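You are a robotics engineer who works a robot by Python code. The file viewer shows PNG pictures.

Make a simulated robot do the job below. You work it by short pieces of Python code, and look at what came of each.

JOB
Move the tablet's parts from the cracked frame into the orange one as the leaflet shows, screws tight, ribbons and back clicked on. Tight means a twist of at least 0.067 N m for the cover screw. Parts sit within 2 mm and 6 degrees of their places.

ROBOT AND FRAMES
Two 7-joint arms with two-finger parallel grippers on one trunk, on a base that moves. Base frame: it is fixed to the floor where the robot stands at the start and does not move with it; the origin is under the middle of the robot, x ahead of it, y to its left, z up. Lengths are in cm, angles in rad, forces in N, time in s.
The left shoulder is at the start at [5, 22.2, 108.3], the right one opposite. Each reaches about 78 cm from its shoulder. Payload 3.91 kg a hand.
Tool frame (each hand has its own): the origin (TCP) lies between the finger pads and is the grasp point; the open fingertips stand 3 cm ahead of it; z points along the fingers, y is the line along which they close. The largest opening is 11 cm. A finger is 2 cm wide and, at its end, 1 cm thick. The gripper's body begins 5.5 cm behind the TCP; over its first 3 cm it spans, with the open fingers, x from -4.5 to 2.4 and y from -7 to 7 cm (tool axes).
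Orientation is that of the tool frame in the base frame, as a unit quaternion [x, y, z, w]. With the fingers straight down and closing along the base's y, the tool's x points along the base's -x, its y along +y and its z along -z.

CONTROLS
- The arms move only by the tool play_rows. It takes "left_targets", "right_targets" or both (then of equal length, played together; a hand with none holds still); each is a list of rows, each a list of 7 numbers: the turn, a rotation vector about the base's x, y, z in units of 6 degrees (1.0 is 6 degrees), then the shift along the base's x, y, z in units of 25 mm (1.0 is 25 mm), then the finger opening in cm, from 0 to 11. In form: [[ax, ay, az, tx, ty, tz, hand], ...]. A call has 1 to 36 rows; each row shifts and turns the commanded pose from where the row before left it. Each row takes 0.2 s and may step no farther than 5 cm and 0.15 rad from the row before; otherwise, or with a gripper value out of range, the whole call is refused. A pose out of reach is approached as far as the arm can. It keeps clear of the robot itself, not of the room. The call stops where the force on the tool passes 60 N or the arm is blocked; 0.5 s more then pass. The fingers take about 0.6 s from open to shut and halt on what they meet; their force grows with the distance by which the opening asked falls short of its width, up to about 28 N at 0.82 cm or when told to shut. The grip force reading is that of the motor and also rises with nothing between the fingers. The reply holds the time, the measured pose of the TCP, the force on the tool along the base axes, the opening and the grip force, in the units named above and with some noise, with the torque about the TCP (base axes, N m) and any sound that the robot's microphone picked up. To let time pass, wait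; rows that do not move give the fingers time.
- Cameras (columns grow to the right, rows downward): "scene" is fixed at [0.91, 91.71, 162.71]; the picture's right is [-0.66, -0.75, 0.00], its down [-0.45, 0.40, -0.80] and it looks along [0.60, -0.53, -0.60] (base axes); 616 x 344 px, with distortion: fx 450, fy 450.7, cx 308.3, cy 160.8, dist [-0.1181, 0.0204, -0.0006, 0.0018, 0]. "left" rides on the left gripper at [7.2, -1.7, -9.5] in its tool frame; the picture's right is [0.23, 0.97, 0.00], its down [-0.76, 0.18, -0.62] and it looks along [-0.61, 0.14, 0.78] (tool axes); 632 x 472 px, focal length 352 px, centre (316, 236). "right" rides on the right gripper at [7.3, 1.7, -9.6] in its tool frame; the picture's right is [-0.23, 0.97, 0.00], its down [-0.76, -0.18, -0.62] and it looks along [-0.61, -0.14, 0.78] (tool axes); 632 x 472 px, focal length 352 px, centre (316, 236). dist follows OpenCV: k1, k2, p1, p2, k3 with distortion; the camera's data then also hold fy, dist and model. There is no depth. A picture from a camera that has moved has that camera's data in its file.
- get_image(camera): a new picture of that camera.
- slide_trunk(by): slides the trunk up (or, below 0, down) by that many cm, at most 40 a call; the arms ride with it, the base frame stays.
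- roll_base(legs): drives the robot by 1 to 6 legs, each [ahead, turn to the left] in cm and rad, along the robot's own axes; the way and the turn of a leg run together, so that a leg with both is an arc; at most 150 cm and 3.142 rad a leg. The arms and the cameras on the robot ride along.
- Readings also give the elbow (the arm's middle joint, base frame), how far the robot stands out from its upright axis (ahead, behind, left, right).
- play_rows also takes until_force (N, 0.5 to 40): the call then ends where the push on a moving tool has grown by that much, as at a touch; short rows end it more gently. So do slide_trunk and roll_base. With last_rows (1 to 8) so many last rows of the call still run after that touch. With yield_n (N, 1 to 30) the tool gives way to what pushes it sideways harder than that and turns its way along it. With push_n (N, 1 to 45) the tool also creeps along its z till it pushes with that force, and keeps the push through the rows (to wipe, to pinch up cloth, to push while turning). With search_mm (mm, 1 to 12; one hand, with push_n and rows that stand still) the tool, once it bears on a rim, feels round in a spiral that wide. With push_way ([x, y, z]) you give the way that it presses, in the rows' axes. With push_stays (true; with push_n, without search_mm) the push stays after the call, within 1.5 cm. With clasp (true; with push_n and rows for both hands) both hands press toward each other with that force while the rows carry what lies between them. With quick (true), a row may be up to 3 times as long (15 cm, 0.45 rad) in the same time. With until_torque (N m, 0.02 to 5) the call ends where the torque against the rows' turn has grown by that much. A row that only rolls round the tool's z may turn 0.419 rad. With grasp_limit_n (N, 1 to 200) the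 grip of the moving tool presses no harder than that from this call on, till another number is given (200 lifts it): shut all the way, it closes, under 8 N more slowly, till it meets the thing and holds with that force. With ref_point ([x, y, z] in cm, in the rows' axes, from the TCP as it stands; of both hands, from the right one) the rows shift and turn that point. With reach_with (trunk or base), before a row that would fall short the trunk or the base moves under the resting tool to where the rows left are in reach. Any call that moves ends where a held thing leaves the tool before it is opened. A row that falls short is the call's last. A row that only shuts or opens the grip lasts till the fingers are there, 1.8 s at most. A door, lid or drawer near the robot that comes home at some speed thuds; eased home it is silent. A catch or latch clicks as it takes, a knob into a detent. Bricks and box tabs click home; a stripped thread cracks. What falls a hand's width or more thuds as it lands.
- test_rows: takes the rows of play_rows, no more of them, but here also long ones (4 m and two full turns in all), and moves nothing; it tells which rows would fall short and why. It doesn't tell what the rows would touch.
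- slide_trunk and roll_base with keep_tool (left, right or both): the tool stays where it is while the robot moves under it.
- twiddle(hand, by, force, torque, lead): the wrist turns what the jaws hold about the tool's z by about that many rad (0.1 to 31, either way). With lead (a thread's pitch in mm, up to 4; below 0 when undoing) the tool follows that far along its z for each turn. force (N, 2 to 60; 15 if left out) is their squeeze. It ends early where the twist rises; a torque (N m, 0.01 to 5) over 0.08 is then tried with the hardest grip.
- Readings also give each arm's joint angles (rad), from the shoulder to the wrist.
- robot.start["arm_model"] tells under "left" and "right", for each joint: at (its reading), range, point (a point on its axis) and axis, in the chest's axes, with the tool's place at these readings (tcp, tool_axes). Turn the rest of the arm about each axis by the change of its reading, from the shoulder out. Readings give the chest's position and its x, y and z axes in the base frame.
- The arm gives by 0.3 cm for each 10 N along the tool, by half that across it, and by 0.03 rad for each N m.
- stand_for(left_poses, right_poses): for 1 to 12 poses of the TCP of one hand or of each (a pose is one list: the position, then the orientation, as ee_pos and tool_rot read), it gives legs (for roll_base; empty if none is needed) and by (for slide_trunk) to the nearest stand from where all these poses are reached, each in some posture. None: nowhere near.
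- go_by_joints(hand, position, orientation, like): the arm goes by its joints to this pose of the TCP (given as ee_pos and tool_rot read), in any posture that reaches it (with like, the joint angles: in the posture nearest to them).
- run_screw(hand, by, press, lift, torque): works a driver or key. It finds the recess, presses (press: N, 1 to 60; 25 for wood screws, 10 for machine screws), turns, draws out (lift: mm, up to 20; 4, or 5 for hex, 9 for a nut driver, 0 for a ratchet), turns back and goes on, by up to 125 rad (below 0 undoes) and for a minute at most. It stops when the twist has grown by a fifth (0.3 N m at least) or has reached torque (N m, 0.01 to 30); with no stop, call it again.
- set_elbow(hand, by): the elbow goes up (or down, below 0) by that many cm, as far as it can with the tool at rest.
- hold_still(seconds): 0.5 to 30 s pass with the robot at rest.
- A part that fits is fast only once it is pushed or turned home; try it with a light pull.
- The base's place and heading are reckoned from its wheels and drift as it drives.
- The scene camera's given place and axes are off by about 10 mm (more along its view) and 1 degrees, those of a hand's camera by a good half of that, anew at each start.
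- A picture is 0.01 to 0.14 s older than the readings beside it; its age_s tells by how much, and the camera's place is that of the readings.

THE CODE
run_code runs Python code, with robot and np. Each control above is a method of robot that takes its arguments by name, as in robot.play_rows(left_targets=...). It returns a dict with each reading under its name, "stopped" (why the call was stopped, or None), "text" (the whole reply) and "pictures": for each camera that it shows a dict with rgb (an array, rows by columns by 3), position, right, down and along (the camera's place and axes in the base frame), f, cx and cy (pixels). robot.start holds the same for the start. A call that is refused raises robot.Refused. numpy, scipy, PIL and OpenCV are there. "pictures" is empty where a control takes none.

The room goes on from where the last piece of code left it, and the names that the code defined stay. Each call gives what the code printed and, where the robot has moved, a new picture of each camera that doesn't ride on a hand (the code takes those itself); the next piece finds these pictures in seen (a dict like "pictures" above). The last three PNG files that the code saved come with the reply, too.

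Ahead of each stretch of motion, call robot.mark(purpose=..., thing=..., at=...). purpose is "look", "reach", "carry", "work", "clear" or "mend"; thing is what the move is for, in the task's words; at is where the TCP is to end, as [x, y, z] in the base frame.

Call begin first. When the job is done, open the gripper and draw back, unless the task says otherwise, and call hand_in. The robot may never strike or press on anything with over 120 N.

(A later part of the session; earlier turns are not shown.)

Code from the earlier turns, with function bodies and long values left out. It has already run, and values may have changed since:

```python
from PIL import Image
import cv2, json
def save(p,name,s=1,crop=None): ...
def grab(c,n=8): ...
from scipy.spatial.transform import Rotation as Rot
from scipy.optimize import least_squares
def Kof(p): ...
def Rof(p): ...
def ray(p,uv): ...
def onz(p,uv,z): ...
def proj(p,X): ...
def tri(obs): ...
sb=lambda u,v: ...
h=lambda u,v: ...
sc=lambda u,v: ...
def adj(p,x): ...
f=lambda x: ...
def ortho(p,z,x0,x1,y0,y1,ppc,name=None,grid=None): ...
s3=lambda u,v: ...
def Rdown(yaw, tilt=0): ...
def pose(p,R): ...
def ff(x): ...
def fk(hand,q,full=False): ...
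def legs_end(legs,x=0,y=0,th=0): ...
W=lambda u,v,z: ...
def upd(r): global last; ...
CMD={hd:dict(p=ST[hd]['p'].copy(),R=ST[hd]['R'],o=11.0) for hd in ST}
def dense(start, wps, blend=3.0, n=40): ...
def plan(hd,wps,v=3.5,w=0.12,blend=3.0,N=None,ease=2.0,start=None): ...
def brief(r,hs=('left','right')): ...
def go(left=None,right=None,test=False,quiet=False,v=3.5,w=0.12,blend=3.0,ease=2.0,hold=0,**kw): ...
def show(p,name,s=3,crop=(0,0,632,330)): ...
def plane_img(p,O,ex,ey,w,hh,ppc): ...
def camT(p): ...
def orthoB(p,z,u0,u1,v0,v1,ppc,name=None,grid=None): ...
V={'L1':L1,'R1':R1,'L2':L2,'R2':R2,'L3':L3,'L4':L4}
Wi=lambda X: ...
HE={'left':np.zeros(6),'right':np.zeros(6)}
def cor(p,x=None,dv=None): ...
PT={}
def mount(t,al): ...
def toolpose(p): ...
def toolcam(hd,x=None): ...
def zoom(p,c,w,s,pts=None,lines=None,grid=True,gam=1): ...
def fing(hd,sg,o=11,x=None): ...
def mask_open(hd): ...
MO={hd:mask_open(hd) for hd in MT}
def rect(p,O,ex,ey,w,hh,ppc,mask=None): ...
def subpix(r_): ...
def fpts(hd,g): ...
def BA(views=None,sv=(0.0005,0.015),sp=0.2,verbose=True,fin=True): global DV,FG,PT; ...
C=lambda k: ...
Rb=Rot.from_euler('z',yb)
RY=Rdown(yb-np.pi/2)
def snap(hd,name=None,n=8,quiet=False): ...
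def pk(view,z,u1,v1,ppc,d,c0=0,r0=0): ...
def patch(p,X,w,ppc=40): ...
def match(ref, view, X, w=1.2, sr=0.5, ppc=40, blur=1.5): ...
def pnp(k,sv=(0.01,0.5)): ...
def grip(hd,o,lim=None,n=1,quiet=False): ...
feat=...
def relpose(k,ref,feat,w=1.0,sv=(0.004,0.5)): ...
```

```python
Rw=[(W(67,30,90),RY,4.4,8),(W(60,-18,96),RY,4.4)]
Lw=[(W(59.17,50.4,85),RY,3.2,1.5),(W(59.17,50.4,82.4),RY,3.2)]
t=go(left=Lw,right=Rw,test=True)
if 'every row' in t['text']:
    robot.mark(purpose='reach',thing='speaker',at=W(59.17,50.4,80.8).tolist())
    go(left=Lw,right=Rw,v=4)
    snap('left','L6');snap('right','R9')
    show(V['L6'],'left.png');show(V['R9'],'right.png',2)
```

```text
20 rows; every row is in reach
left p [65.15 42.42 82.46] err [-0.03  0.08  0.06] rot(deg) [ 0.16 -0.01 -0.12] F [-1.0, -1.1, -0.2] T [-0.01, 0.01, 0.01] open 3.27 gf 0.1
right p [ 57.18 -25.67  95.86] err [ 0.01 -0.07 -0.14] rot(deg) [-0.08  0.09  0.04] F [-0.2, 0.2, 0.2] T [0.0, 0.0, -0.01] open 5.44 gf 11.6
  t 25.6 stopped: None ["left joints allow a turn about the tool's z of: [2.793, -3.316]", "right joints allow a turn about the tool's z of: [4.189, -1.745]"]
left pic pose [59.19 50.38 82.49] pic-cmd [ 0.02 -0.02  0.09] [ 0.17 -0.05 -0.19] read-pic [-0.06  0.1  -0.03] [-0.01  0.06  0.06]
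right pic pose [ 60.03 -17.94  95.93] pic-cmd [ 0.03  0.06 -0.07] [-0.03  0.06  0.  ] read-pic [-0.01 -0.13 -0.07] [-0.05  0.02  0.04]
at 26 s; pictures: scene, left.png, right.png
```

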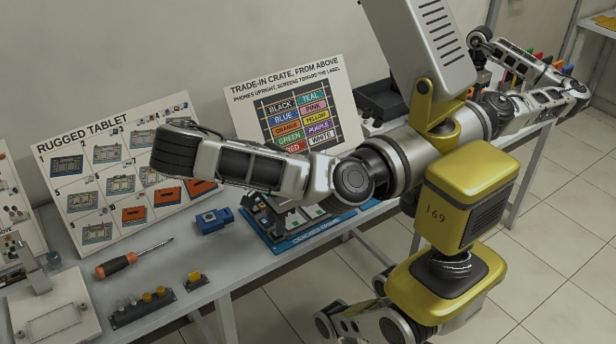

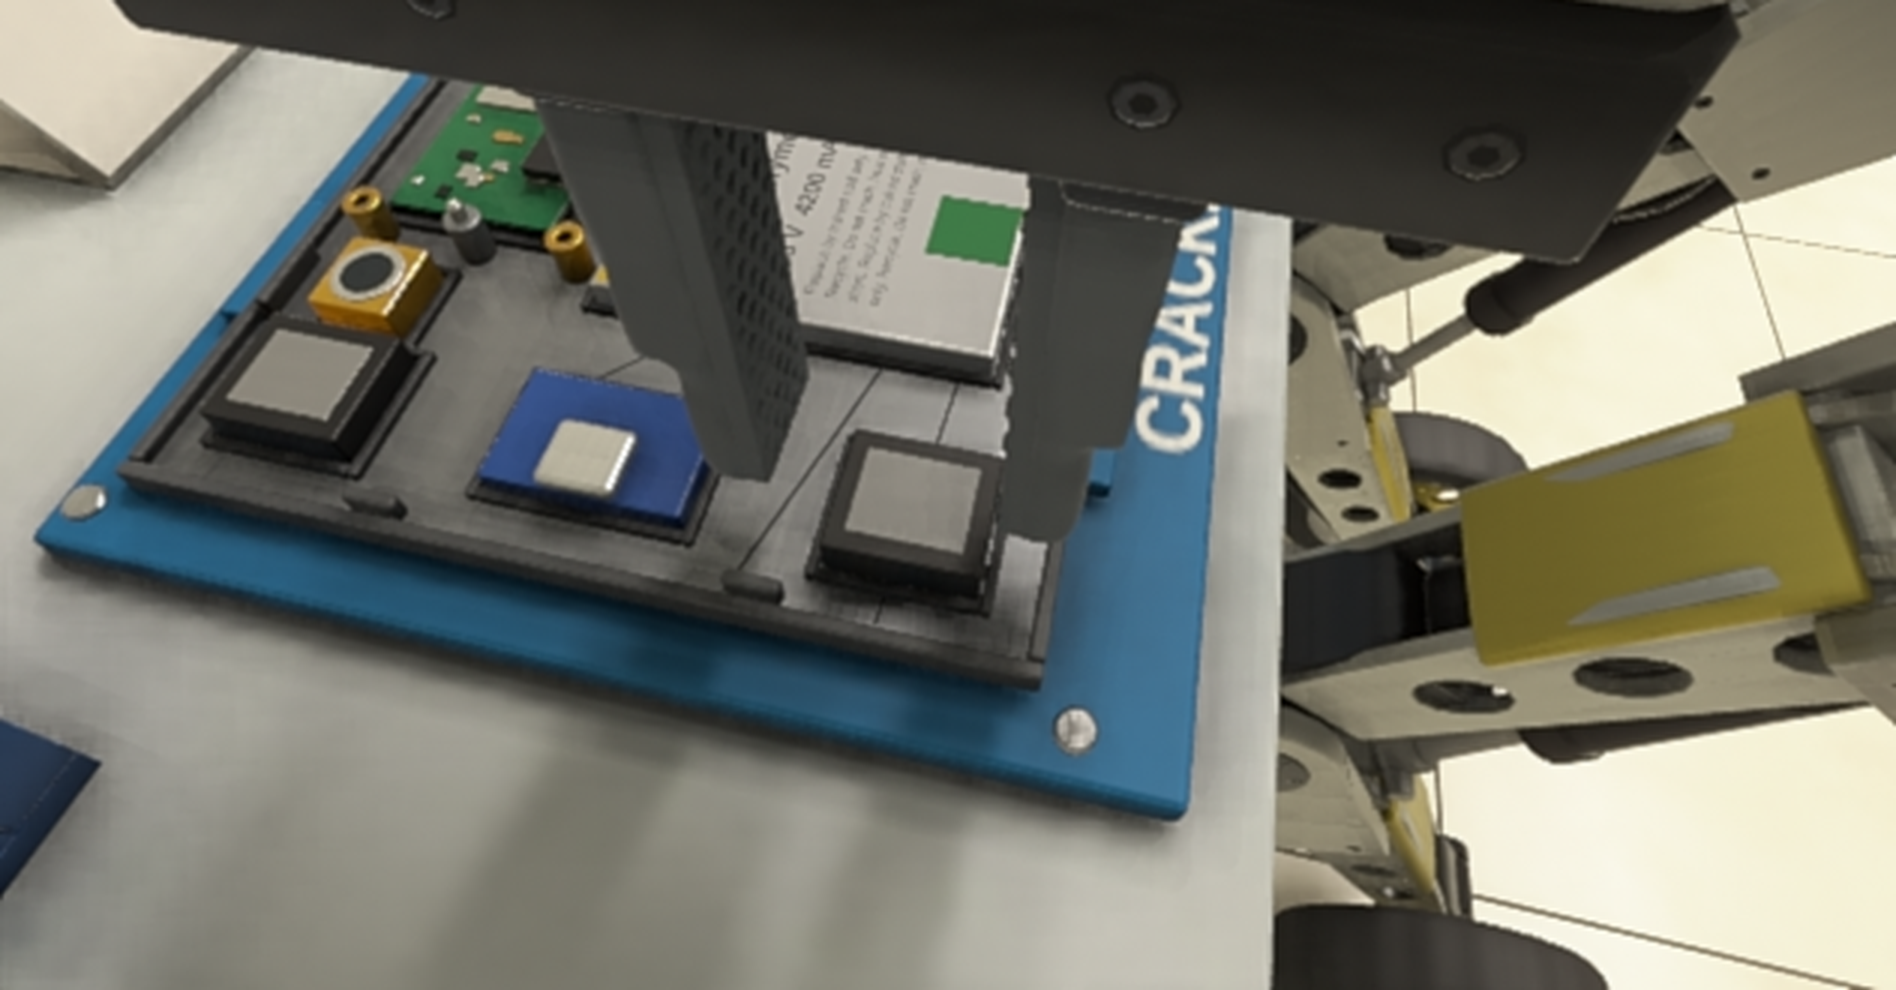

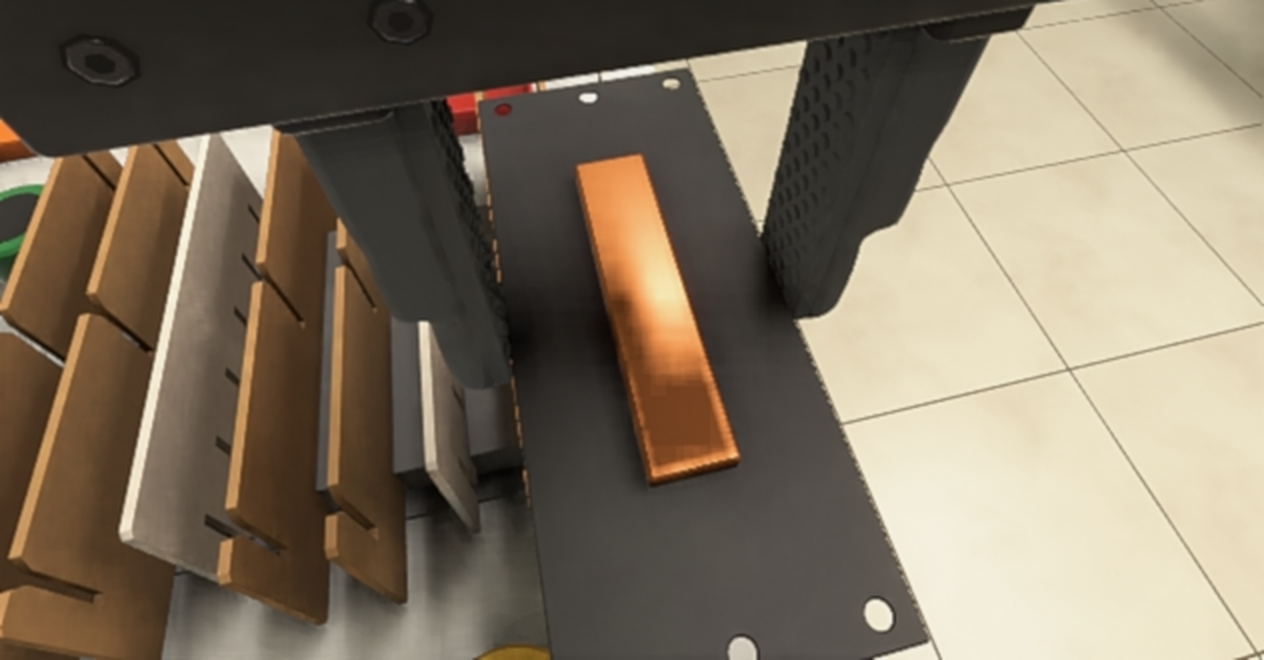

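```python
from scipy.ndimage import map_coordinates, gaussian_filter
def chan(p,kind):
    key='_'+kind
    im=p['rgb'].astype(float)+1
    if kind=='or': return (im[...,0]-im[...,2])/(im.sum(2)+30)*3
    if kind=='lum': return im.mean(2)/100
    if kind=='gr': return (2*im[...,1]-im[...,0]-im[...,2])/100
    if kind=='bl': return (im[...,2]-im[...,0])/100
    if kind=='ye': return (im[...,0]+im[...,1]-2*im[...,2])/150
    if kind=='pu': return (im[...,0]+im[...,2]-2*im[...,1])/100
def rectpts(c,su,sv,z,yaw=0,step=0.12,trim=0.18,sides='FNLR'):
    # sample points (bench coords) and outward normals of a level rectangle
    P_=[];N_=[]
    for sd,(n,t,hn,ht) in dict(F=((1,0),(0,1),su/2,sv/2),N=((-1,0),(0,1),su/2,sv/2),L=((0,1),(1,0),sv/2,su/2),R=((0,-1),(1,0),sv/2,su/2)).items():
        if sd not in sides: continue
        k=np.linspace(-1,1,max(3,int(round(2*(ht-trim)/step))))*(ht-trim)
        P_.append(np.array(n)*hn+k[:,None]*np.array(t));N_.append(np.tile(n,(len(k),1)))
    P_=np.vstack(P_);N_=np.vstack(N_).astype(float);R_=np.array([[np.cos(yaw),-np.sin(yaw)],[np.sin(yaw),np.cos(yaw)]])
    P_=P_@R_.T+c;N_=N_@R_.T
    return np.c_[P_,np.full(len(P_),z)],np.c_[N_,np.zeros(len(P_))]
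def circpts(c,rad,z,n=28):
    a=np.arange(n)*2*np.pi/n;N_=np.c_[np.cos(a),np.sin(a),np.zeros(n)]
    return np.r_[c[0],c[1],z]+rad*N_,N_
def hitbox(o,X,lo,hi):
    d=X-o
    with np.errstate(divide='ignore',invalid='ignore'):
        t1=(lo-o)/d;t2=(hi-o)/d
    tn=np.nanmax(np.minimum(t1,t2),1);tf=np.nanmin(np.maximum(t1,t2),1)
    return (tn<tf)&(tn<0.995)&(tf>0)
def visible(p,Xb,boxes=(),m=0.12):
    Xw=Rb.apply(Xb);uv=proj(p,Xw)
    ok=(uv[:,0]>5)&(uv[:,0]<626)&(uv[:,1]>5)&(uv[:,1]<466)&((Xw-p['position'])@p['along']>1)
    tc=toolcam(p['hand']);Xt=((Xw-p['position'])@camT(p))@camT(tc).T+tc['position'];o=tc['position'];op=p.get('open',11)/2
    for sg in (1,-1):
        for (y0,y1,z0,z1) in ((op,op+1.25,-6,3.0),(op,op+1.9,-6,0.3),(op,op+2.6,-6,-2.5)):
            ys=sorted([sg*(y0-m*.3),sg*(y1+m)]);ok&=~hitbox(o,Xt,np.array([-1-m,ys[0],z0]),np.array([1+m,ys[1],z1+m]))
    ok&=~hitbox(o,Xt,np.array([-4.5,-7.5,-9]),np.array([2.4,7.5,-5.3]))
    ok&=(Xt[:,0]-o[0])/(Xt[:,2]-o[2])>-0.93
    ob=Wi(p['position'])
    for lo,hi in boxes: ok&=~hitbox(ob,Xb,np.array(lo)-[m,m,0],np.array(hi)+m)
    return ok
def meas(p,Xb,Nb,kind,mode,sr=2.5,thr=0.04):
    # mode: 'ridge', or +1 / -1: value falls / rises going outward
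    uv=proj(p,Rb.apply(Xb));Tb=np.cross(Nb,[0,0,1.]) if np.abs(Nb[:,2]).max()<.5 else Nb
    t=proj(p,Rb.apply(Xb+.01*Tb))-uv;t/=np.linalg.norm(t,axis=1)[:,None]
    n=np.c_[t[:,1],-t[:,0]];n*=np.sign(((proj(p,Rb.apply(Xb+.01*Nb))-uv)*n).sum(1))[:,None]
    im=gaussian_filter(chan(p,kind),0.5);ds=.25;s=np.arange(-sr-3,sr+3+.01,ds)
    pr=np.mean([map_coordinates(im,[(uv[:,1,None]+s*n[:,1,None]+k*t[:,1,None]),(uv[:,0,None]+s*n[:,0,None]+k*t[:,0,None])],order=1,mode='nearest') for k in(-1,0,1)],0)
    from scipy.ndimage import gaussian_filter1d as g1
    g=g1(pr,1.3/ds,axis=1)-g1(pr,3/ds,axis=1) if mode=='ridge' else -mode*g1(pr,.5/ds,axis=1,order=1)/ds
    w_=np.abs(s)<=sr;i=np.argmax(np.where(w_,g,-9),1);j=np.arange(len(i))
    a,b,c=g[j,i-1],g[j,i],g[j,i+1];off=s[i]+ds*.5*(a-c)/np.minimum(a-2*b+c,-1e-9)
    ok=(b>thr)&(np.abs(s[i])<sr-.01)
    return uv+off[:,None]*n,n,ok
U0,V0=64.62,12.74;ZR=77.36
PK=dict(sNL=(-5.45,9.75,2.87,2.47),sFL=(5.45,9.75,2.87,2.47),sNR=(-5.45,-9.75,2.87,2.47),sFR=(5.45,-9.75,2.87,2.47),blue=(0,9.7,3.87,2.47),gold=(5.42,7.53,1.87,1.87),white=(5.45,-7.58,1.47,1.47),red=(1.3,-9.65,2.27,2.67),mot=(-1.97,-9.72,1.67,1.67),batL=(-2.27,3.8,7.97,6.07),batR=(-2.27,-3.8,7.97,6.07),board=(4.74,0,3.85,11.25))
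POSTS=[(a,b) for a in (2.24,4.34,6.44) for b in (5.95,-5.95)]
def postboxes(u0,v0): return [((u0+a-.35,v0+b-.35,77.2),(u0+a+.35,v0+b+.35,78.45)) for a,b in POSTS]
def pksides(n): return {'gold':'FNR','white':'FNL','sFL':'FNL','sFR':'FNR'}.get(n,'FNLR')
for n,(a,b,su,sv) in PK.items():
    x=np.array([U0+a,V0+b,su,sv,ZR])
    for it in range(3):
        D=[]
        for k in ['R2','R1']:
            p=C(k);Xb,Nb=rectpts(x[:2],su,sv,ZR,sides=pksides(n));loc=(Xb[:,:2]-x[:2])/[su,sv]
            Xb[:,:2]=x[:2]+loc*x[2:4];Xb[:,2]=x[4]
            uv,nn,ok=meas(p,Xb,Nb,'or','ridge',2,0.02);ok&=visible(p,Xb,postboxes(U0,V0));D.append((p,loc[ok],uv[ok],nn[ok]))
        f=lambda x:np.r_[np.concatenate([((proj(p,Rb.apply(np.c_[x[:2]+loc*x[2:4],np.full(len(loc),x[4])]))-uv)*nn).sum(1) for p,loc,uv,nn in D if len(loc)])/.2,(x[4]-ZR)/.1,(x[2:4]-[su,sv])/(.3,.003 if len(pksides(n))<4 else .3)]
        s=least_squares(f,x,loss='soft_l1');x=s.x
    print(n,(x-[U0,V0,0,0,0]).round(3).tolist(),[len(d[1]) for d in D],np.sqrt((s.fun**2).mean()).round(2))
orthoB(C('L6'),78.08,55,74,43,55,75,'a.png',1);
```

```text
sNL [-5.472, 9.772, 2.865, 2.47, 77.36] [78, 0] 0.31
sFL [5.482, 9.753, 2.852, 2.47, 77.298] [57, 57] 0.68
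sNR [-5.445, -9.849, 2.875, 2.483, 77.28] [78, 37] 0.49
sFR [5.521, -9.817, 2.857, 2.47, 77.263] [53, 57] 0.52
blue [-0.018, 9.646, 3.855, 2.462, 77.393] [94, 66] 0.66
gold [5.493, 7.558, 1.864, 1.87, 77.279] [39, 39] 0.66
white [5.52, -7.63, 1.462, 1.47, 77.259] [21, 25] 0.62
red [1.335, -9.725, 2.265, 2.672, 77.287] [48, 70] 0.55
mot [-1.95, -9.741, 1.667, 1.669, 77.276] [44, 44] 0.57
batL [-2.282, 3.778, 8.038, 6.069, 77.346] [222, 113] 0.7
batR [-2.269, -3.82, 8.048, 6.078, 77.321] [222, 140] 0.62
board [4.81, -0.032, 3.854, 11.257, 77.272] [205, 209] 0.44
at 26 s; pictures: a.png
```

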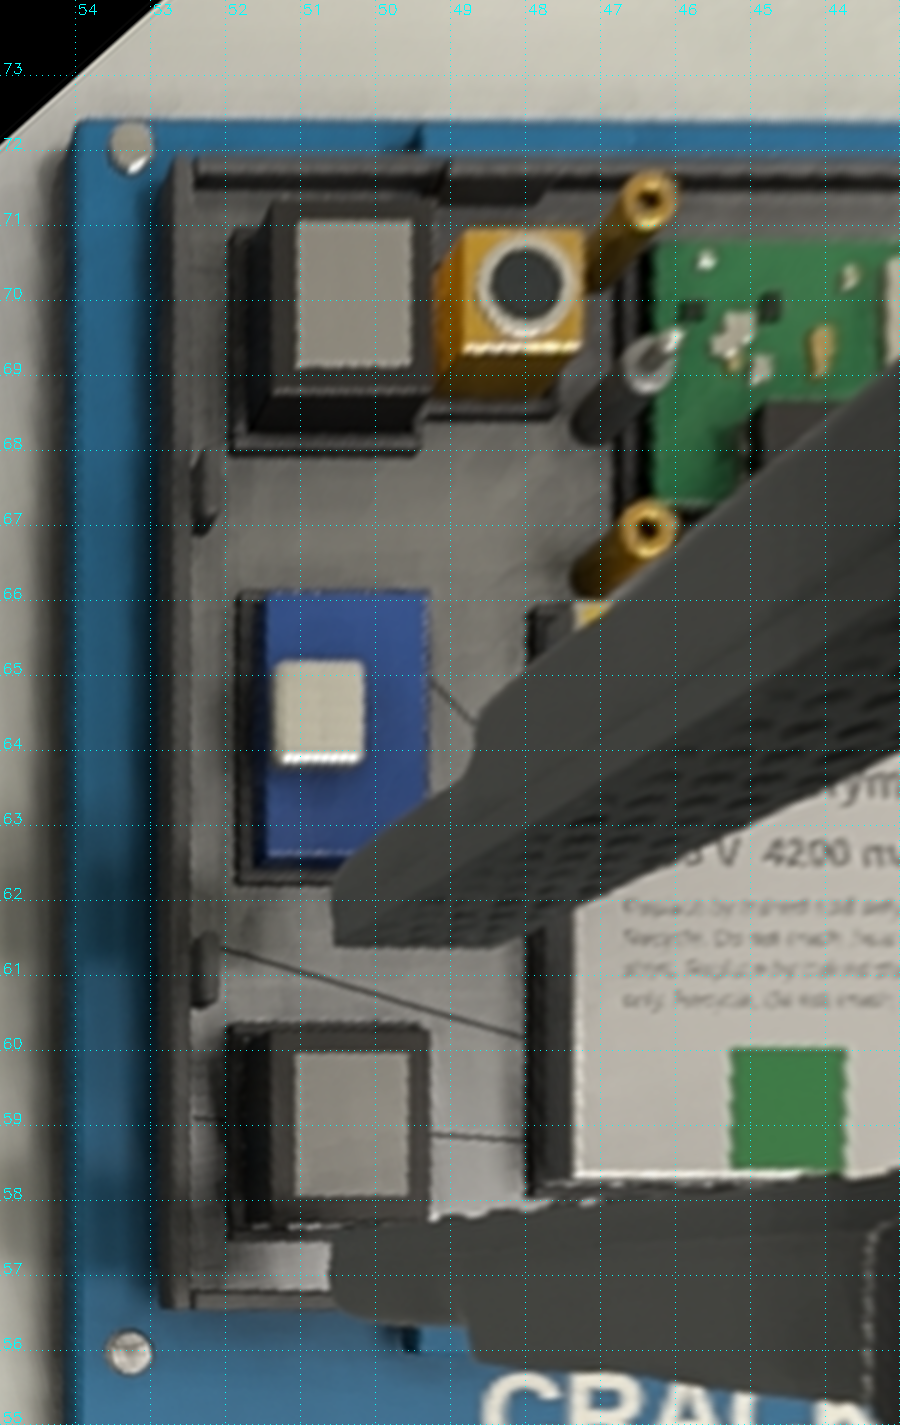

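```python
PK=dict(sNL=(-5.5,9.8,2.87,2.47),sFL=(5.5,9.8,2.87,2.47),sNR=(-5.5,-9.8,2.87,2.47),sFR=(5.5,-9.8,2.87,2.47),blue=(0,9.7,3.87,2.47),gold=(5.5,7.6,1.87,1.87),white=(5.5,-7.6,1.47,1.47),red=(1.3,-9.7,2.27,2.67),mot=(-2.0,-9.7,1.67,1.67),batL=(-2.3,3.8,8.07,6.07),batR=(-2.3,-3.8,8.07,6.07),board=(4.8,0,3.87,11.27))
PTOP=dict(sNL=78.1,sFL=78.1,sNR=78.1,sFR=78.1,blue=78.0,gold=78.25,white=78.15,red=78.05,mot=78.05,batL=77.95,batR=77.95,board=77.9)
# parameters: name -> [value, prior sd]
PR={}
def par(n,v,sd): PR[n]=[float(v),float(v),sd]
for n,v,sd in [('newU',64.63,.3),('newV',12.71,.3),('newY',0,.01),('oldU',64.6,.3),('oldV',40.6,.3),('oldY',0,.01),('zr',77.3,.3),('zro',0,.05),
  ('rvA',8.6,.2),('rvA2',-8.6,.2),('rvB',12.4,.2),('rvZ',76.9,.3),('rvR',.3,.1),('poA1',2.3,.1),('poA2',6.5,.1),('poB',5.95,.1),('poZ',78.42,.3),('poR',.35,.1),
  ('spU',1.96,.1),('spV',1.55,.1),('spZ',78.1,.3),('blU',3.56,.1),('blV',2.16,.1),('blZ',77.65,.3),('goR',.48,.1),('goZ',78.24,.3),('whR',.27,.1),('whZ',78.15,.3),
  ('reU',1.45,.1),('reV',1.85,.1),('reZ',78.03,.3),('moR',.48,.1),('moZ',78.04,.3),('baZ',77.93,.3),('bgA',-2.95,.2),('bgV',1.55,.1),('bgU',1.65,.1),('byA',3.05,.2),('byU',1.5,.2),('byV',5.55,.2),('boU',3.56,.1),('boV',10.96,.1),('boZ',77.65,.3)]: par(n,v,sd)
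for n in PK:
    for k,sd in (('a',.02),('b',.02),('y',.01)): par(n+'_'+k,0,sd)
def val(): return {k:v[0] for k,v in PR.items()}
def marks(n,g):
    # (kind of shape, centre offset, size, z, channel, mode, sides)
    if n[0]=='s': return [('r',(0,0),(g['spU'],g['spV']),g['spZ'],'lum',1,'FNLR')]
    if n=='blue': return [('r',(0,0),(g['blU'],g['blV']),g['blZ'],'bl',1,'FNLR')]
    if n=='gold': return [('c',(0,0),g['goR'],g['goZ'],'lum',-1,'')]
    if n=='white': return [('c',(0,0),g['whR'],g['whZ'],'lum',-1,'')]
    if n=='red': return [('r',(0,0),(g['reU'],g['reV']),g['reZ'],'lum',1,'FNLR')]
    if n=='mot': return [('c',(0,0),g['moR'],g['moZ'],'pu',1,'')]
    if n[:3]=='bat': return [('r',(g['bgA'],0),(g['bgU'],g['bgV']),g['baZ'],'gr',1,'FNLR'),('r',(g['byA'],0),(g['byU'],g['byV']),g['baZ'],'ye',1,'NLR')]
    if n=='board': return [('r',(0,0),(g['boU'],g['boV']),g['boZ'],'gr',1,'FNLR')]
_uc={}
def shape(sh,c,size,z,sides,key):
    if sh=='c': return circpts(c,size,z,24)
    if key not in _uc:
        X,N_=rectpts(np.zeros(2),size[0],size[1],0,step=max(.12,max(size)/30),sides=sides);_uc[key]=(X[:,:2]/size,N_)
    L,N_=_uc[key];return np.c_[L*size+c,np.full(len(L),z)],N_
def rz(X,y): c,s_=np.cos(y),np.sin(y);return np.c_[c*X[:,0]-s_*X[:,1],s_*X[:,0]+c*X[:,1],X[:,2]]
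def F2B(fr,X,g): return rz(np.atleast_2d(X).astype(float),g[fr+'Y'])+[g[fr+'U'],g[fr+'V'],0]
def feats(state,g,only=None):
    out={}
    for fr in ('old','new'):
        def add(key,sh,c,size,z,ch,mode,sides,thr,own=None,yaw=0,c0=(0,0)):
            if only is not None and (fr,key) not in only: return
            X,N_=shape(sh,np.array(c,float),np.array(size) if sh=='r' else size,z,sides,key)
            X=rz(X,yaw)+[c0[0],c0[1],0]
            out[(fr,key)]=(F2B(fr,X,g),rz(N_,g[fr+'Y']+yaw),ch,mode,thr,own)
        for a in ('rvA','rvA2'):
            for sg in (1,-1): add((a,sg),'c',(g[a],sg*g['rvB']),g['rvR'],g['rvZ'],'bl',-1,'',.05)
        if state.get('cover')!=fr:
            for a in ('poA1','poA2'):
                for sg in (1,-1): add((a,sg),'c',(g[a],sg*g['poB']),g['poR'],g['poZ'],'ye',1,'',.05,'post')
        for n,(a,b,su,sv) in PK.items():
            if state.get('cover')==fr and n=='board': continue
            if state[n]==fr:
                off=(g[n+'_a'],g[n+'_b'],g[n+'_y']) if fr=='old' else state.get(n+'_off',None)
                if off is None: continue
                for i,(sh,c,size,z,ch,mode,sides) in enumerate(marks(n,g)): add((n,i),sh,c,size,z,ch,mode,sides,.06,n,off[2],(a+off[0],b+off[1]))
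            elif fr=='new': add(('rib',n),'r',(a,b),(su,sv),g['zr'],'or','ridge',pksides(n),.02)
            else: add(('rib',n),'r',(a,b),(su,sv),g['zr']+g['zro'],'dk','ridge',pksides(n),.015)
    return out
_chan=chan
def chan(p,kind):
    c=p.setdefault('cache',{})
    if kind not in c: c[kind]=-_chan(p,'lum') if kind=='dk' else _chan(p,kind)
    return c[kind]
def boxesof(state,g):
    B={}
    for fr in ('old','new'):
        u0,v0=g[fr+'U'],g[fr+'V']
        for i,(a,b) in enumerate([(a,b) for a in (2.3,4.4,6.5) for b in (5.95,-5.95)]): B[fr,'post',i]=((u0+a-.33,v0+b-.33,77.2),(u0+a+.33,v0+b+.33,78.35))
        for n,(a,b,su,sv) in PK.items():
            if state[n]==fr: B[fr,n,0]=((u0+a-su/2+.14,v0+b-sv/2+.14,77.2),(u0+a+su/2-.14,v0+b+sv/2-.14,PTOP[n]-.1))
        if state.get('cover')==fr: B[fr,'cover',0]=((u0+1.7,v0-6.5,78.3),(u0+7.1,v0+6.5,78.5))
    return B
def collect(p,state,g,sr,extra=()):
    D={};B=boxesof(state,g)
    for key,(X,N_,ch,mode,thr,own) in feats(state,g).items():
        ok=visible(p,X,[b for k,b in B.items() if not(k[0]==key[0] and k[1]==own)]+list(extra))
        if ok.sum()<5: continue
        uv,nn,ok2=meas(p,X,N_,ch,mode,sr,thr);ok&=ok2
        if ok.sum()>=5: D[key]=(ok,uv[ok],nn[ok])
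    return D
STATE={n:'old' for n in PK};STATE['cover']='hand'
for k in ['L1','R1','R2','L4','L5','R5','R6']: V[k]['state']=dict(STATE,cover='old')
V['L6']['state']=dict(STATE)
for k in V: V[k].setdefault('cache',{})
def joint(views,iters=(4,2.5,2),he=False,verbose=True):
    keys=list(PR)
    for k in views: DV.setdefault(k,np.zeros(6))
    for sr in iters:
        g=val();D={k:collect(C(k),V[k]['state'],g,sr,V[k].get('extra',())) for k in views};nk=len(keys)
        def vres(k,g,dv,hx):
            p=cor(V[k],hx,dv);Fs=feats(V[k]['state'],g,D[k])
            if not D[k]: return np.zeros(0)
            X=np.vstack([Fs[key][0][D[k][key][0]] for key in D[k]]);uv=np.vstack([d[1] for d in D[k].values()]);nn=np.vstack([d[2] for d in D[k].values()])
            return ((proj(p,Rb.apply(X))-uv)*nn).sum(1)/.35
        he0=np.r_[HE['left'],HE['right']]
        x=np.r_[[PR[k][0] for k in keys],np.concatenate([DV[k] for k in views]),he0]
        x0=np.r_[[PR[k][1] for k in keys],np.zeros(6*len(views)),HE0];sd=np.r_[[PR[k][2] for k in keys],np.tile([.002]*3+[.09]*3,len(views)),np.tile([.002]*3+[.06]*3,2)*(1 if he else 1e-3)]
        if not he: x0[-12:]=he0
        def one(x,j):
            k=views[j];return vres(k,dict(zip(keys,x[:nk])),x[nk+6*j:nk+6*j+6],x[-12:-6] if V[k]['hand']=='left' else x[-6:])
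        for it in range(2):
            H=np.diag(1/sd**2);bb=-(x-x0)/sd**2;rs=[]
            for j,k in enumerate(views):
                r0=one(x,j);rs.append(r0)
                cols=list(range(nk))+list(range(nk+6*j,nk+6*j+6))+(list(range(len(x)-12,len(x)-6)) if V[k]['hand']=='left' else list(range(len(x)-6,len(x))))
                J=np.zeros((len(r0),len(cols)))
                for i,c in enumerate(cols):
                    xx=x.copy();xx[c]+=1e-4;J[:,i]=(one(xx,j)-r0)/1e-4
                w_=1/(1+(r0/1.5)**2)*.3
                H[np.ix_(cols,cols)]+=J.T@(J*w_[:,None]);bb[cols]-=J.T@(w_*r0)
            x=x+np.linalg.solve(H,bb)
        for i,k in enumerate(keys): PR[k][0]=float(x[i])
        for j,k in enumerate(views): DV[k]=x[nk+6*j:nk+6*j+6]
        HE['left']=x[-12:-6];HE['right']=x[-6:]
    if verbose:
        print({k:round(v[0],3) for k,v in PR.items()})
        for k,r0 in zip(views,rs): print(k,len(r0),'med px',(np.median(abs(r0))*.35).round(2),np.degrees(Wi(DV[k][:3])),Wi(DV[k][3:]))
        for hd in HE: print(hd,np.degrees(HE[hd][:3]),HE[hd][3:])
HE0=np.r_[HE['left'],HE['right']]
import time;t0=time.time()
joint(['L1','R1','R2','L4','L5','R5','R6','L6']);print(time.time()-t0)
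def overlay(k,name,s=3,crop=(0,0,632,320),more=()):
    p=C(k);im=np.array(Image.fromarray(p['rgb']).crop(crop).resize((int((crop[2]-crop[0])*s),int((crop[3]-crop[1])*s)),Image.LANCZOS));g=val();B=boxesof(p['state'],g)
    L=[X[visible(p,X,[b for kk,b in B.items() if not(kk[0]==key[0] and kk[1]==own)])] for key,(X,N_,ch,mode,thr,own) in feats(p['state'],g).items()]
    for j,X in enumerate(L+list(more)):
        if len(X):
            for q in proj(p,Rb.apply(X)): cv2.circle(im,(int(round(((q[0]+.5-crop[0])*s-.5)*8)),int(round(((q[1]+.5-crop[1])*s-.5)*8))),10,(0,255,255) if j<len(L) else (255,0,255),-1,cv2.LINE_AA,3)
    Image.fromarray(im).rotate(180).save(name)
overlay('L6','a.png');overlay('R5','b.png')
```

```text
{'newU': 64.686, 'newV': 12.624, 'newY': 0.002, 'oldU': 64.639, 'oldV': 40.609, 'oldY': 0.001, 'zr': 77.29, 'zro': 0.0, 'rvA': 8.57, 'rvA2': -8.607, 'rvB': 12.393, 'rvZ': 76.883, 'rvR': 0.33, 'poA1': 2.287, 'poA2': 6.571, 'poB': 5.993, 'poZ': 78.229, 'poR': 0.36, 'spU': 1.923, 'spV': 1.518, 'spZ': 78.106, 'blU': 3.625, 'blV': 2.232, 'blZ': 77.666, 'goR': 0.452, 'goZ': 78.24, 'whR': 0.263, 'whZ': 78.169, 'reU': 1.444, 'reV': 1.835, 'reZ': 78.006, 'moR': 0.459, 'moZ': 78.016, 'baZ': 77.903, 'bgA': -2.955, 'bgV': 1.541, 'bgU': 1.63, 'byA': 3.044, 'byU': 1.503, 'byV': 5.539, 'boU': 3.577, 'boV': 10.98, 'boZ': 77.663, 'sNL_a': -0.009, 'sNL_b': -0.004, 'sNL_y': 0.001, 'sFL_a': -0.013, 'sFL_b': -0.008, 'sFL_y': 0.001, 'sNR_a': 0.005, 'sNR_b': 0.002, 'sNR_y': 0.002, 'sFR_a': -0.002, 'sFR_b': 0.003, 'sFR_y': 0.001, 'blue_a': -0.013, 'blue_b': -0.011, 'blue_y': 0.001, 'gold_a': -0.009, 'gold_b': -0.004, 'gold_y': -0.0, 'white_a': -0.0, 'white_b': 0.013, 'white_y': 0.0, 'red_a': -0.004, 'red_b': 0.004, 'red_y': 0.001, 'mot_a': -0.003, 'mot_b': 0.003, 'mot_y': -0.0, 'batL_a':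 -0.003, 'batL_b': -0.003, 'batL_y': -0.0, 'batR_a': 0.003, 'batR_b': -0.006, 'batR_y': 0.001, 'board_a': 0.001, 'board_b': 0.002, 'board_y': -0.001}
L1 470 med px 0.07 [-0.12 -0.03 -0.  ] [-0.    0.05  0.06]
R1 888 med px 0.08 [-0.   -0.12  0.11] [-0.06 -0.02  0.08]
R2 1024 med px 0.07 [ 0.04 -0.42  0.06] [-0.14 -0.15 -0.1 ]
L4 576 med px 0.09 [-0.11 -0.05 -0.04] [-0.02  0.16  0.04]
L5 82 med px 0.1 [-0.01 -0.03  0.03] [ 0.05 -0.04  0.01]
R5 140 med px 0.04 [-0.07 -0.05  0.03] [-0.   -0.01 -0.03]
R6 84 med px 0.05 [-0.04  0.   -0.05] [ 0.03 -0.05  0.02]
L6 262 med px 0.18 [-0.06  0.19  0.12] [ 0.15  0.06 -0.05]
left [-0.14 -0.09  0.37] [-0.71  0.62 -1.4 ]
right [ 0.    0.05 -0.02] [0.29 0.57 0.19]
22.950366020202637
at 26 s; pictures: a.png, b.png
```

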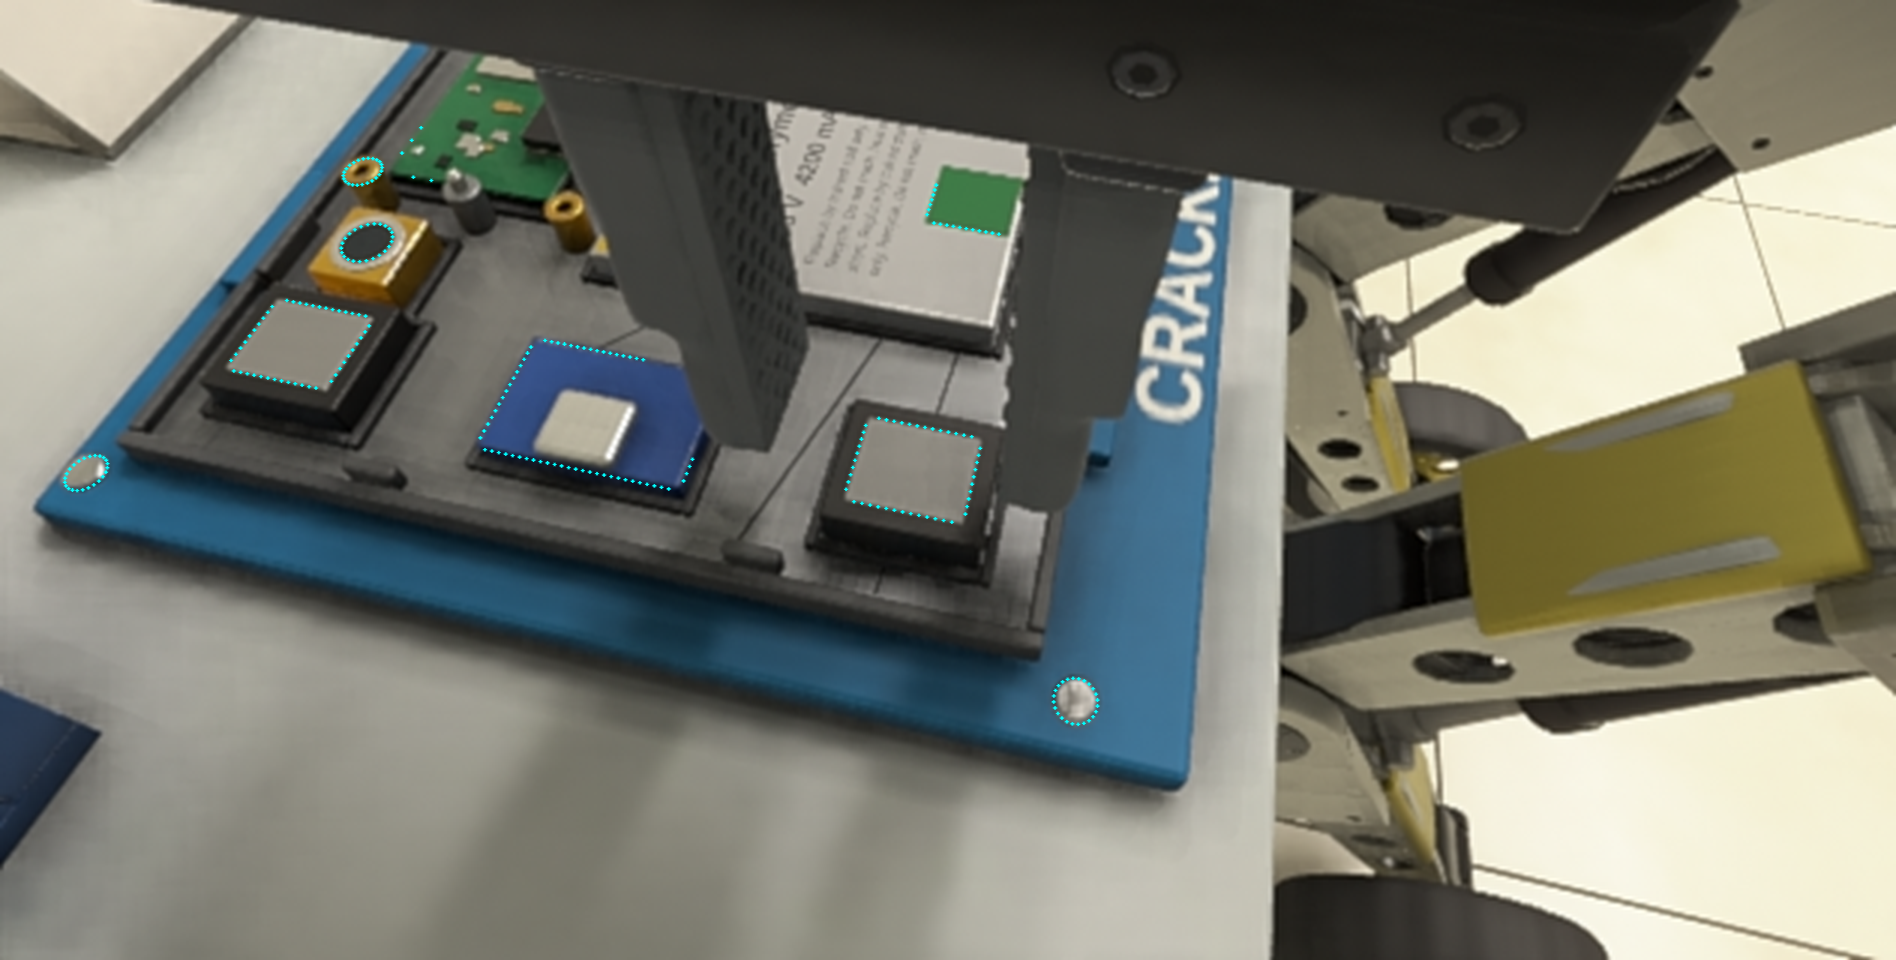

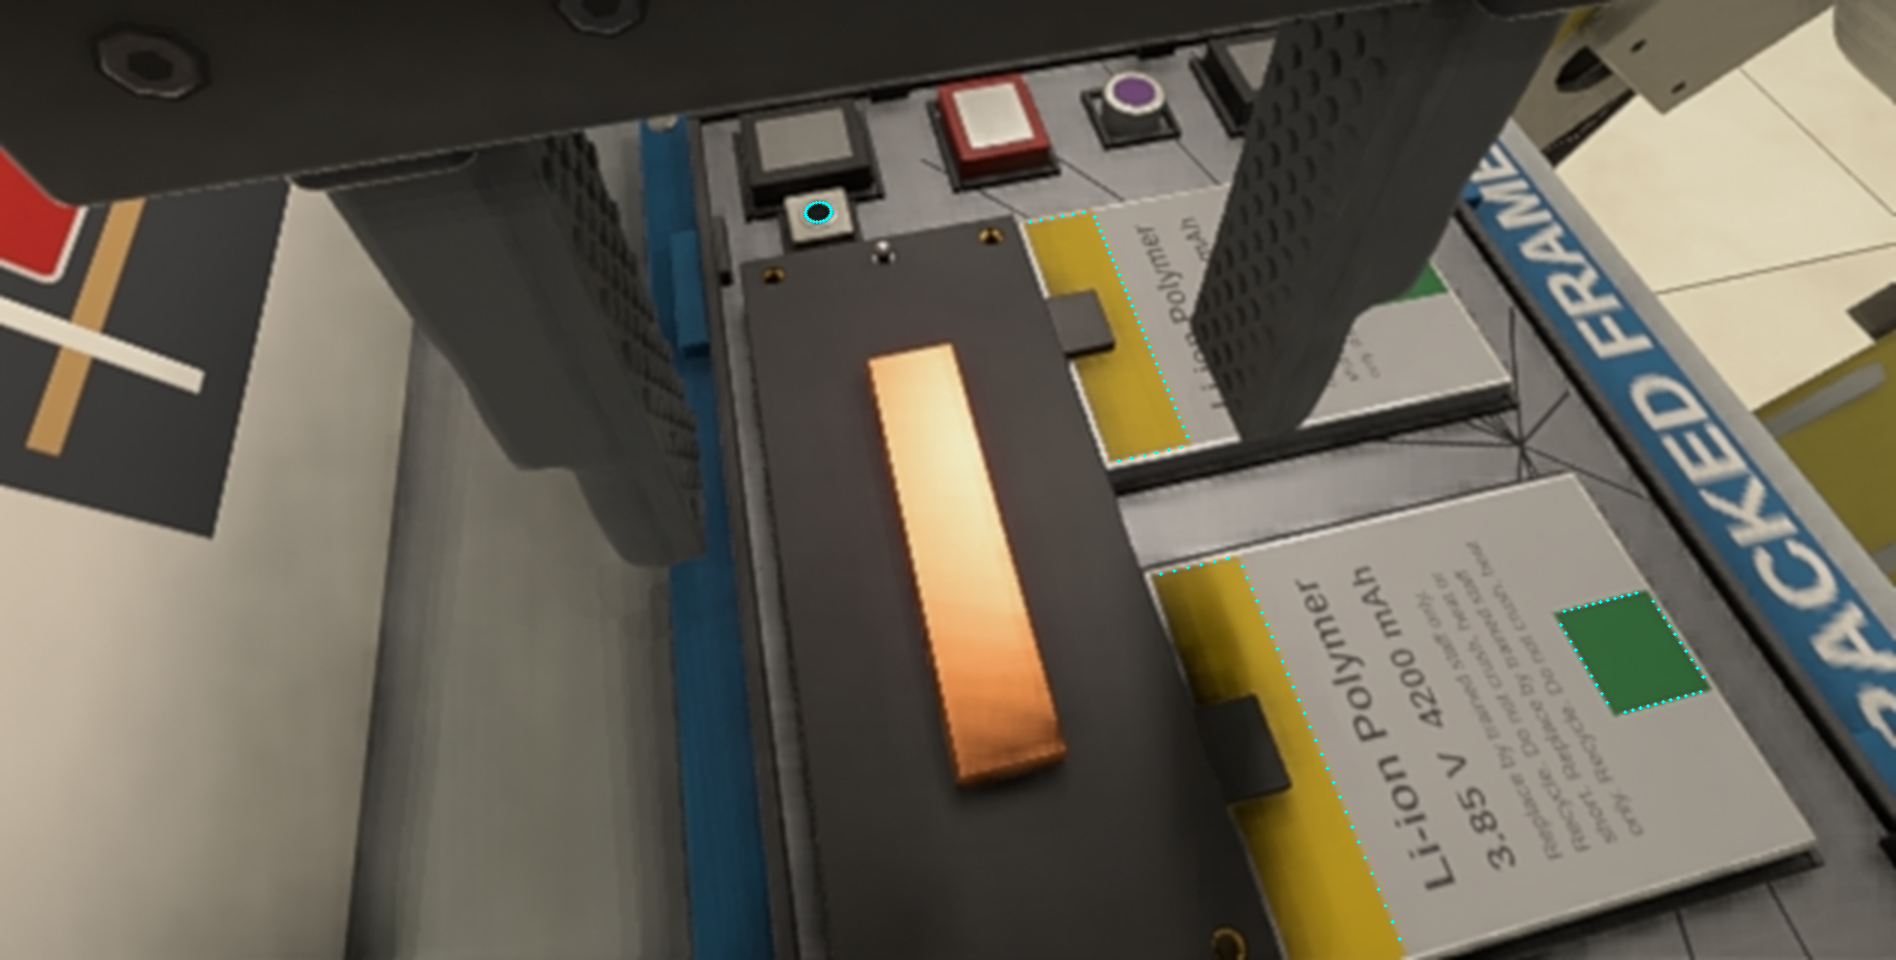

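```python
_vis=visible
def visible(p,Xb,boxes=(),m=0.1):
    Xw=Rb.apply(Xb);uv=proj(p,Xw)
    ok=(uv[:,0]>5)&(uv[:,0]<626)&(uv[:,1]>5)&(uv[:,1]<466)&((Xw-p['position'])@p['along']>1)
    tc=toolcam(p['hand']);Xt=((Xw-p['position'])@camT(p))@camT(tc).T+tc['position'];o=tc['position'];op=p.get('open',11)/2+.1
    for sg in (1,-1):
        for (y0,y1,z0,z1) in ((op,op+1.05,-6,2.9),(op,op+1.6,-6,0.3),(op,op+2.3,-6,-2.5)):
            ys=sorted([sg*(y0-m*.5),sg*(y1+m)]);ok&=~hitbox(o,Xt,np.array([-.95-m,ys[0],z0]),np.array([.95+m,ys[1],z1+m]))
    ok&=uv[:,1]<(239+(uv[:,0]-105)*74/470 if p['hand']=='left' else 328-(uv[:,0]-70)*80/540)
    if p.get('open',11)>9: ok&=MO[p['hand']][np.clip(uv[:,1],0,471).astype(int),np.clip(uv[:,0],0,631).astype(int)]>0
    ob=Wi(p['position'])
    for lo,hi in boxes: ok&=~hitbox(ob,Xb,np.array(lo)-[m,m,0],np.array(hi)+m)
    return ok
g=val();p=C('L6');pf=lambda fr,X,p=p:proj(p,Rb.apply(F2B(fr,X,g)))
# heights along the vertical through the near-left outer corner of the frame and of the speaker
ims=[]
for (a,b,zs) in [(-8,12,(76.8,77.0,77.2,77.4,77.6,77.8)),(8,12,(76.8,77.0,77.2,77.4,77.6,77.8)),(4.2,10.9,(77.2,77.4,77.6,77.8,78.0,78.2))]:
    pts=pf('old',[(a,b,z) for z in zs]);ims.append(zoom(p,pts.mean(0),(50,60),12,pts=pts,gam=.55))
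Image.fromarray(np.hstack(ims)).rotate(180).save('a.png')
```

```text
at 26 s; pictures: a.png
```

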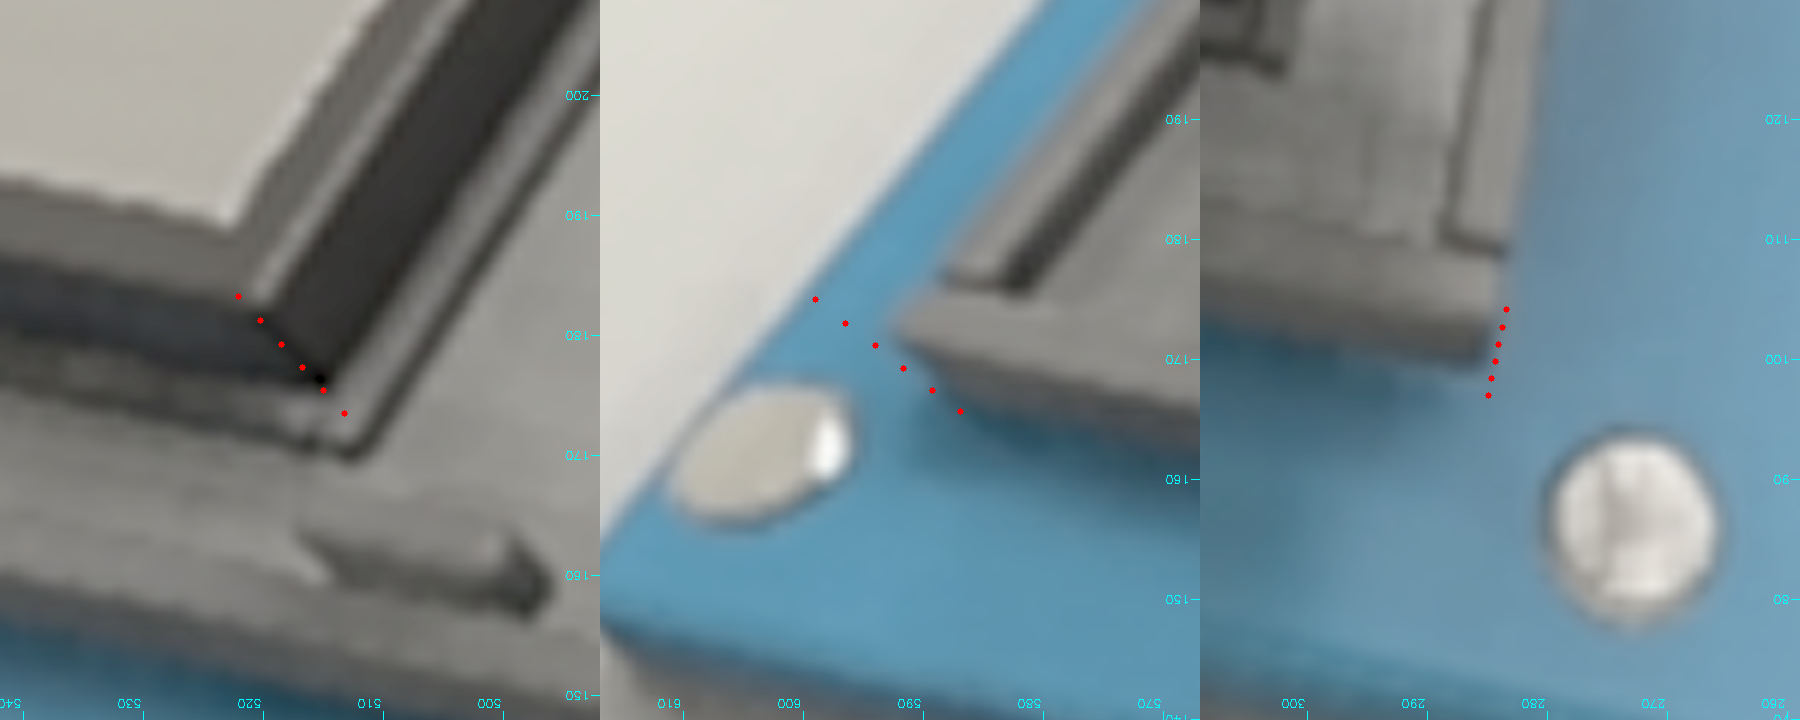

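```python
def true_tool(p):
    tc=toolcam(p['hand']);R=camT(p)@camT(tc).T
    return p['position']-R@tc['position'],Rot.from_matrix(R)
def locate(k,iters=(7,4,2.5,2),sv=(.003,.15),extra=None,quiet=False):
    g=val();p0=V[k];x=np.zeros(6);p0.setdefault('cache',{})
    ex=p0.get('extra',()) if extra is None else extra
    for sr in iters:
        D=collect(cor(p0,None,x),p0['state'],g,sr,ex);Fs=feats(p0['state'],g,D)
        X=Rb.apply(np.vstack([Fs[key][0][D[key][0]] for key in D]));uv=np.vstack([d[1] for d in D.values()]);nn=np.vstack([d[2] for d in D.values()])
        f=lambda x:np.r_[((proj(cor(p0,None,x),X)-uv)*nn).sum(1)/.5,x[:3]/sv[0],x[3:]/sv[1]]
        s=least_squares(f,x,loss='cauchy',f_scale=max(1,sr/2.5));x=s.x
    DV[k]=x;tp,tR=true_tool(C(k));p0['tt']=tp;p0['tRR']=tR
    if not quiet: print(k,'n',len(X),'med px',(np.median(abs(s.fun[:-6]))*.5).round(2),'TCP',Wi(tp),'rot',np.degrees(Wi((tR*RY.inv()).as_rotvec())),'vs cmd',Wi(tp-p0['cmd'][0]) if 'cmd' in p0 else '','vs pic',Wi(tp-toolpose(p0)[0]))
    return Wi(tp),tR
NV=[10]
def look(hd,extra=(),loc=True,n=6):
    NV[0]+=1;k=hd[0].upper()+str(NV[0]);p=snap(hd,k,n,quiet=True)
    p['state']=dict(STATE);p['cache']={};p['cmd']=(CMD[hd]['p'].copy(),CMD[hd]['R']);p['extra']=extra
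    if loc: locate(k)
    return k
V['L6']['cmd']=(CMD['left']['p'].copy(),CMD['left']['R'])
tp,tR=locate('L6')
def place_of(fr,n,g=None):
    g=g or val();return F2B(fr,[PK[n][0],PK[n][1],0],g)[0]
tg=place_of('old','sNL')+[0,0,80.65];print(tg)
def rel(hd,k,target,R=None):
    # command that brings the true TCP (seen in view k) to target
    c=V[k]['cmd'];return c[0]+Rb.apply(target)-V[k]['tt'],(c[1] if R is None else R*V[k]['tRR'].inv()*c[1])
c,Rc=rel('left','L6',tg,RY)
r=go(left=[(c,Rc,3.0)],v=1.0,ease=1,until_force=3)
if not r['stopped']: r=go(left=[(c-[0,0,.55],Rc,3.0)],v=.07,ease=0,until_force=2.5)
k=look('left');overlay(k,'a.png')
```

```text
L6 n 296 med px 0.16 TCP [59.33 50.46 82.48] rot [-0.    0.34 -0.14] vs cmd [0.16 0.06 0.08] vs pic [ 0.14  0.08 -0.01]
[59.13 50.4  80.65]
left p [65.06 42.38 80.68] err [0.09 0.08 0.11] rot(deg) [ 0.2   0.32 -0.27] F [0.0, -0.1, -1.1] T [0.01, 0.01, -0.02] open 3.08 gf 0.0
  t 26.8 stopped: None ["left joints allow a turn about the tool's z of: [2.967, -3.142]"]
left p [64.85 42.21 80.54] err [-0.12 -0.09  0.52] rot(deg) [ 0.2   0.32 -0.27] F [1.4, -0.1, 0.1] T [-0.01, 0.0, -0.01] open 3.08 gf 0.1
  t 28.2 stopped: stopped in row 4 (left hand): the force on the tool changed by as much as was asked; the commanded pose now lies on the row's line, as far along as the tool got ["left joints allow a turn about the tool's z of: [2.967, -3.142]", "stopped in row 4 (left hand): the force on the tool changed by as much as was asked; the commanded pose now lies on the row's line, as far along as the tool got"]
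L11 n 230 med px 0.17 TCP [59.05 50.4  80.46] rot [ 0.13  0.29 -0.16] vs cmd [ 0.2   0.17 -0.08] vs pic [ 0.13  0.21 -0.03]
at 28 s; pictures: scene, a.png
```

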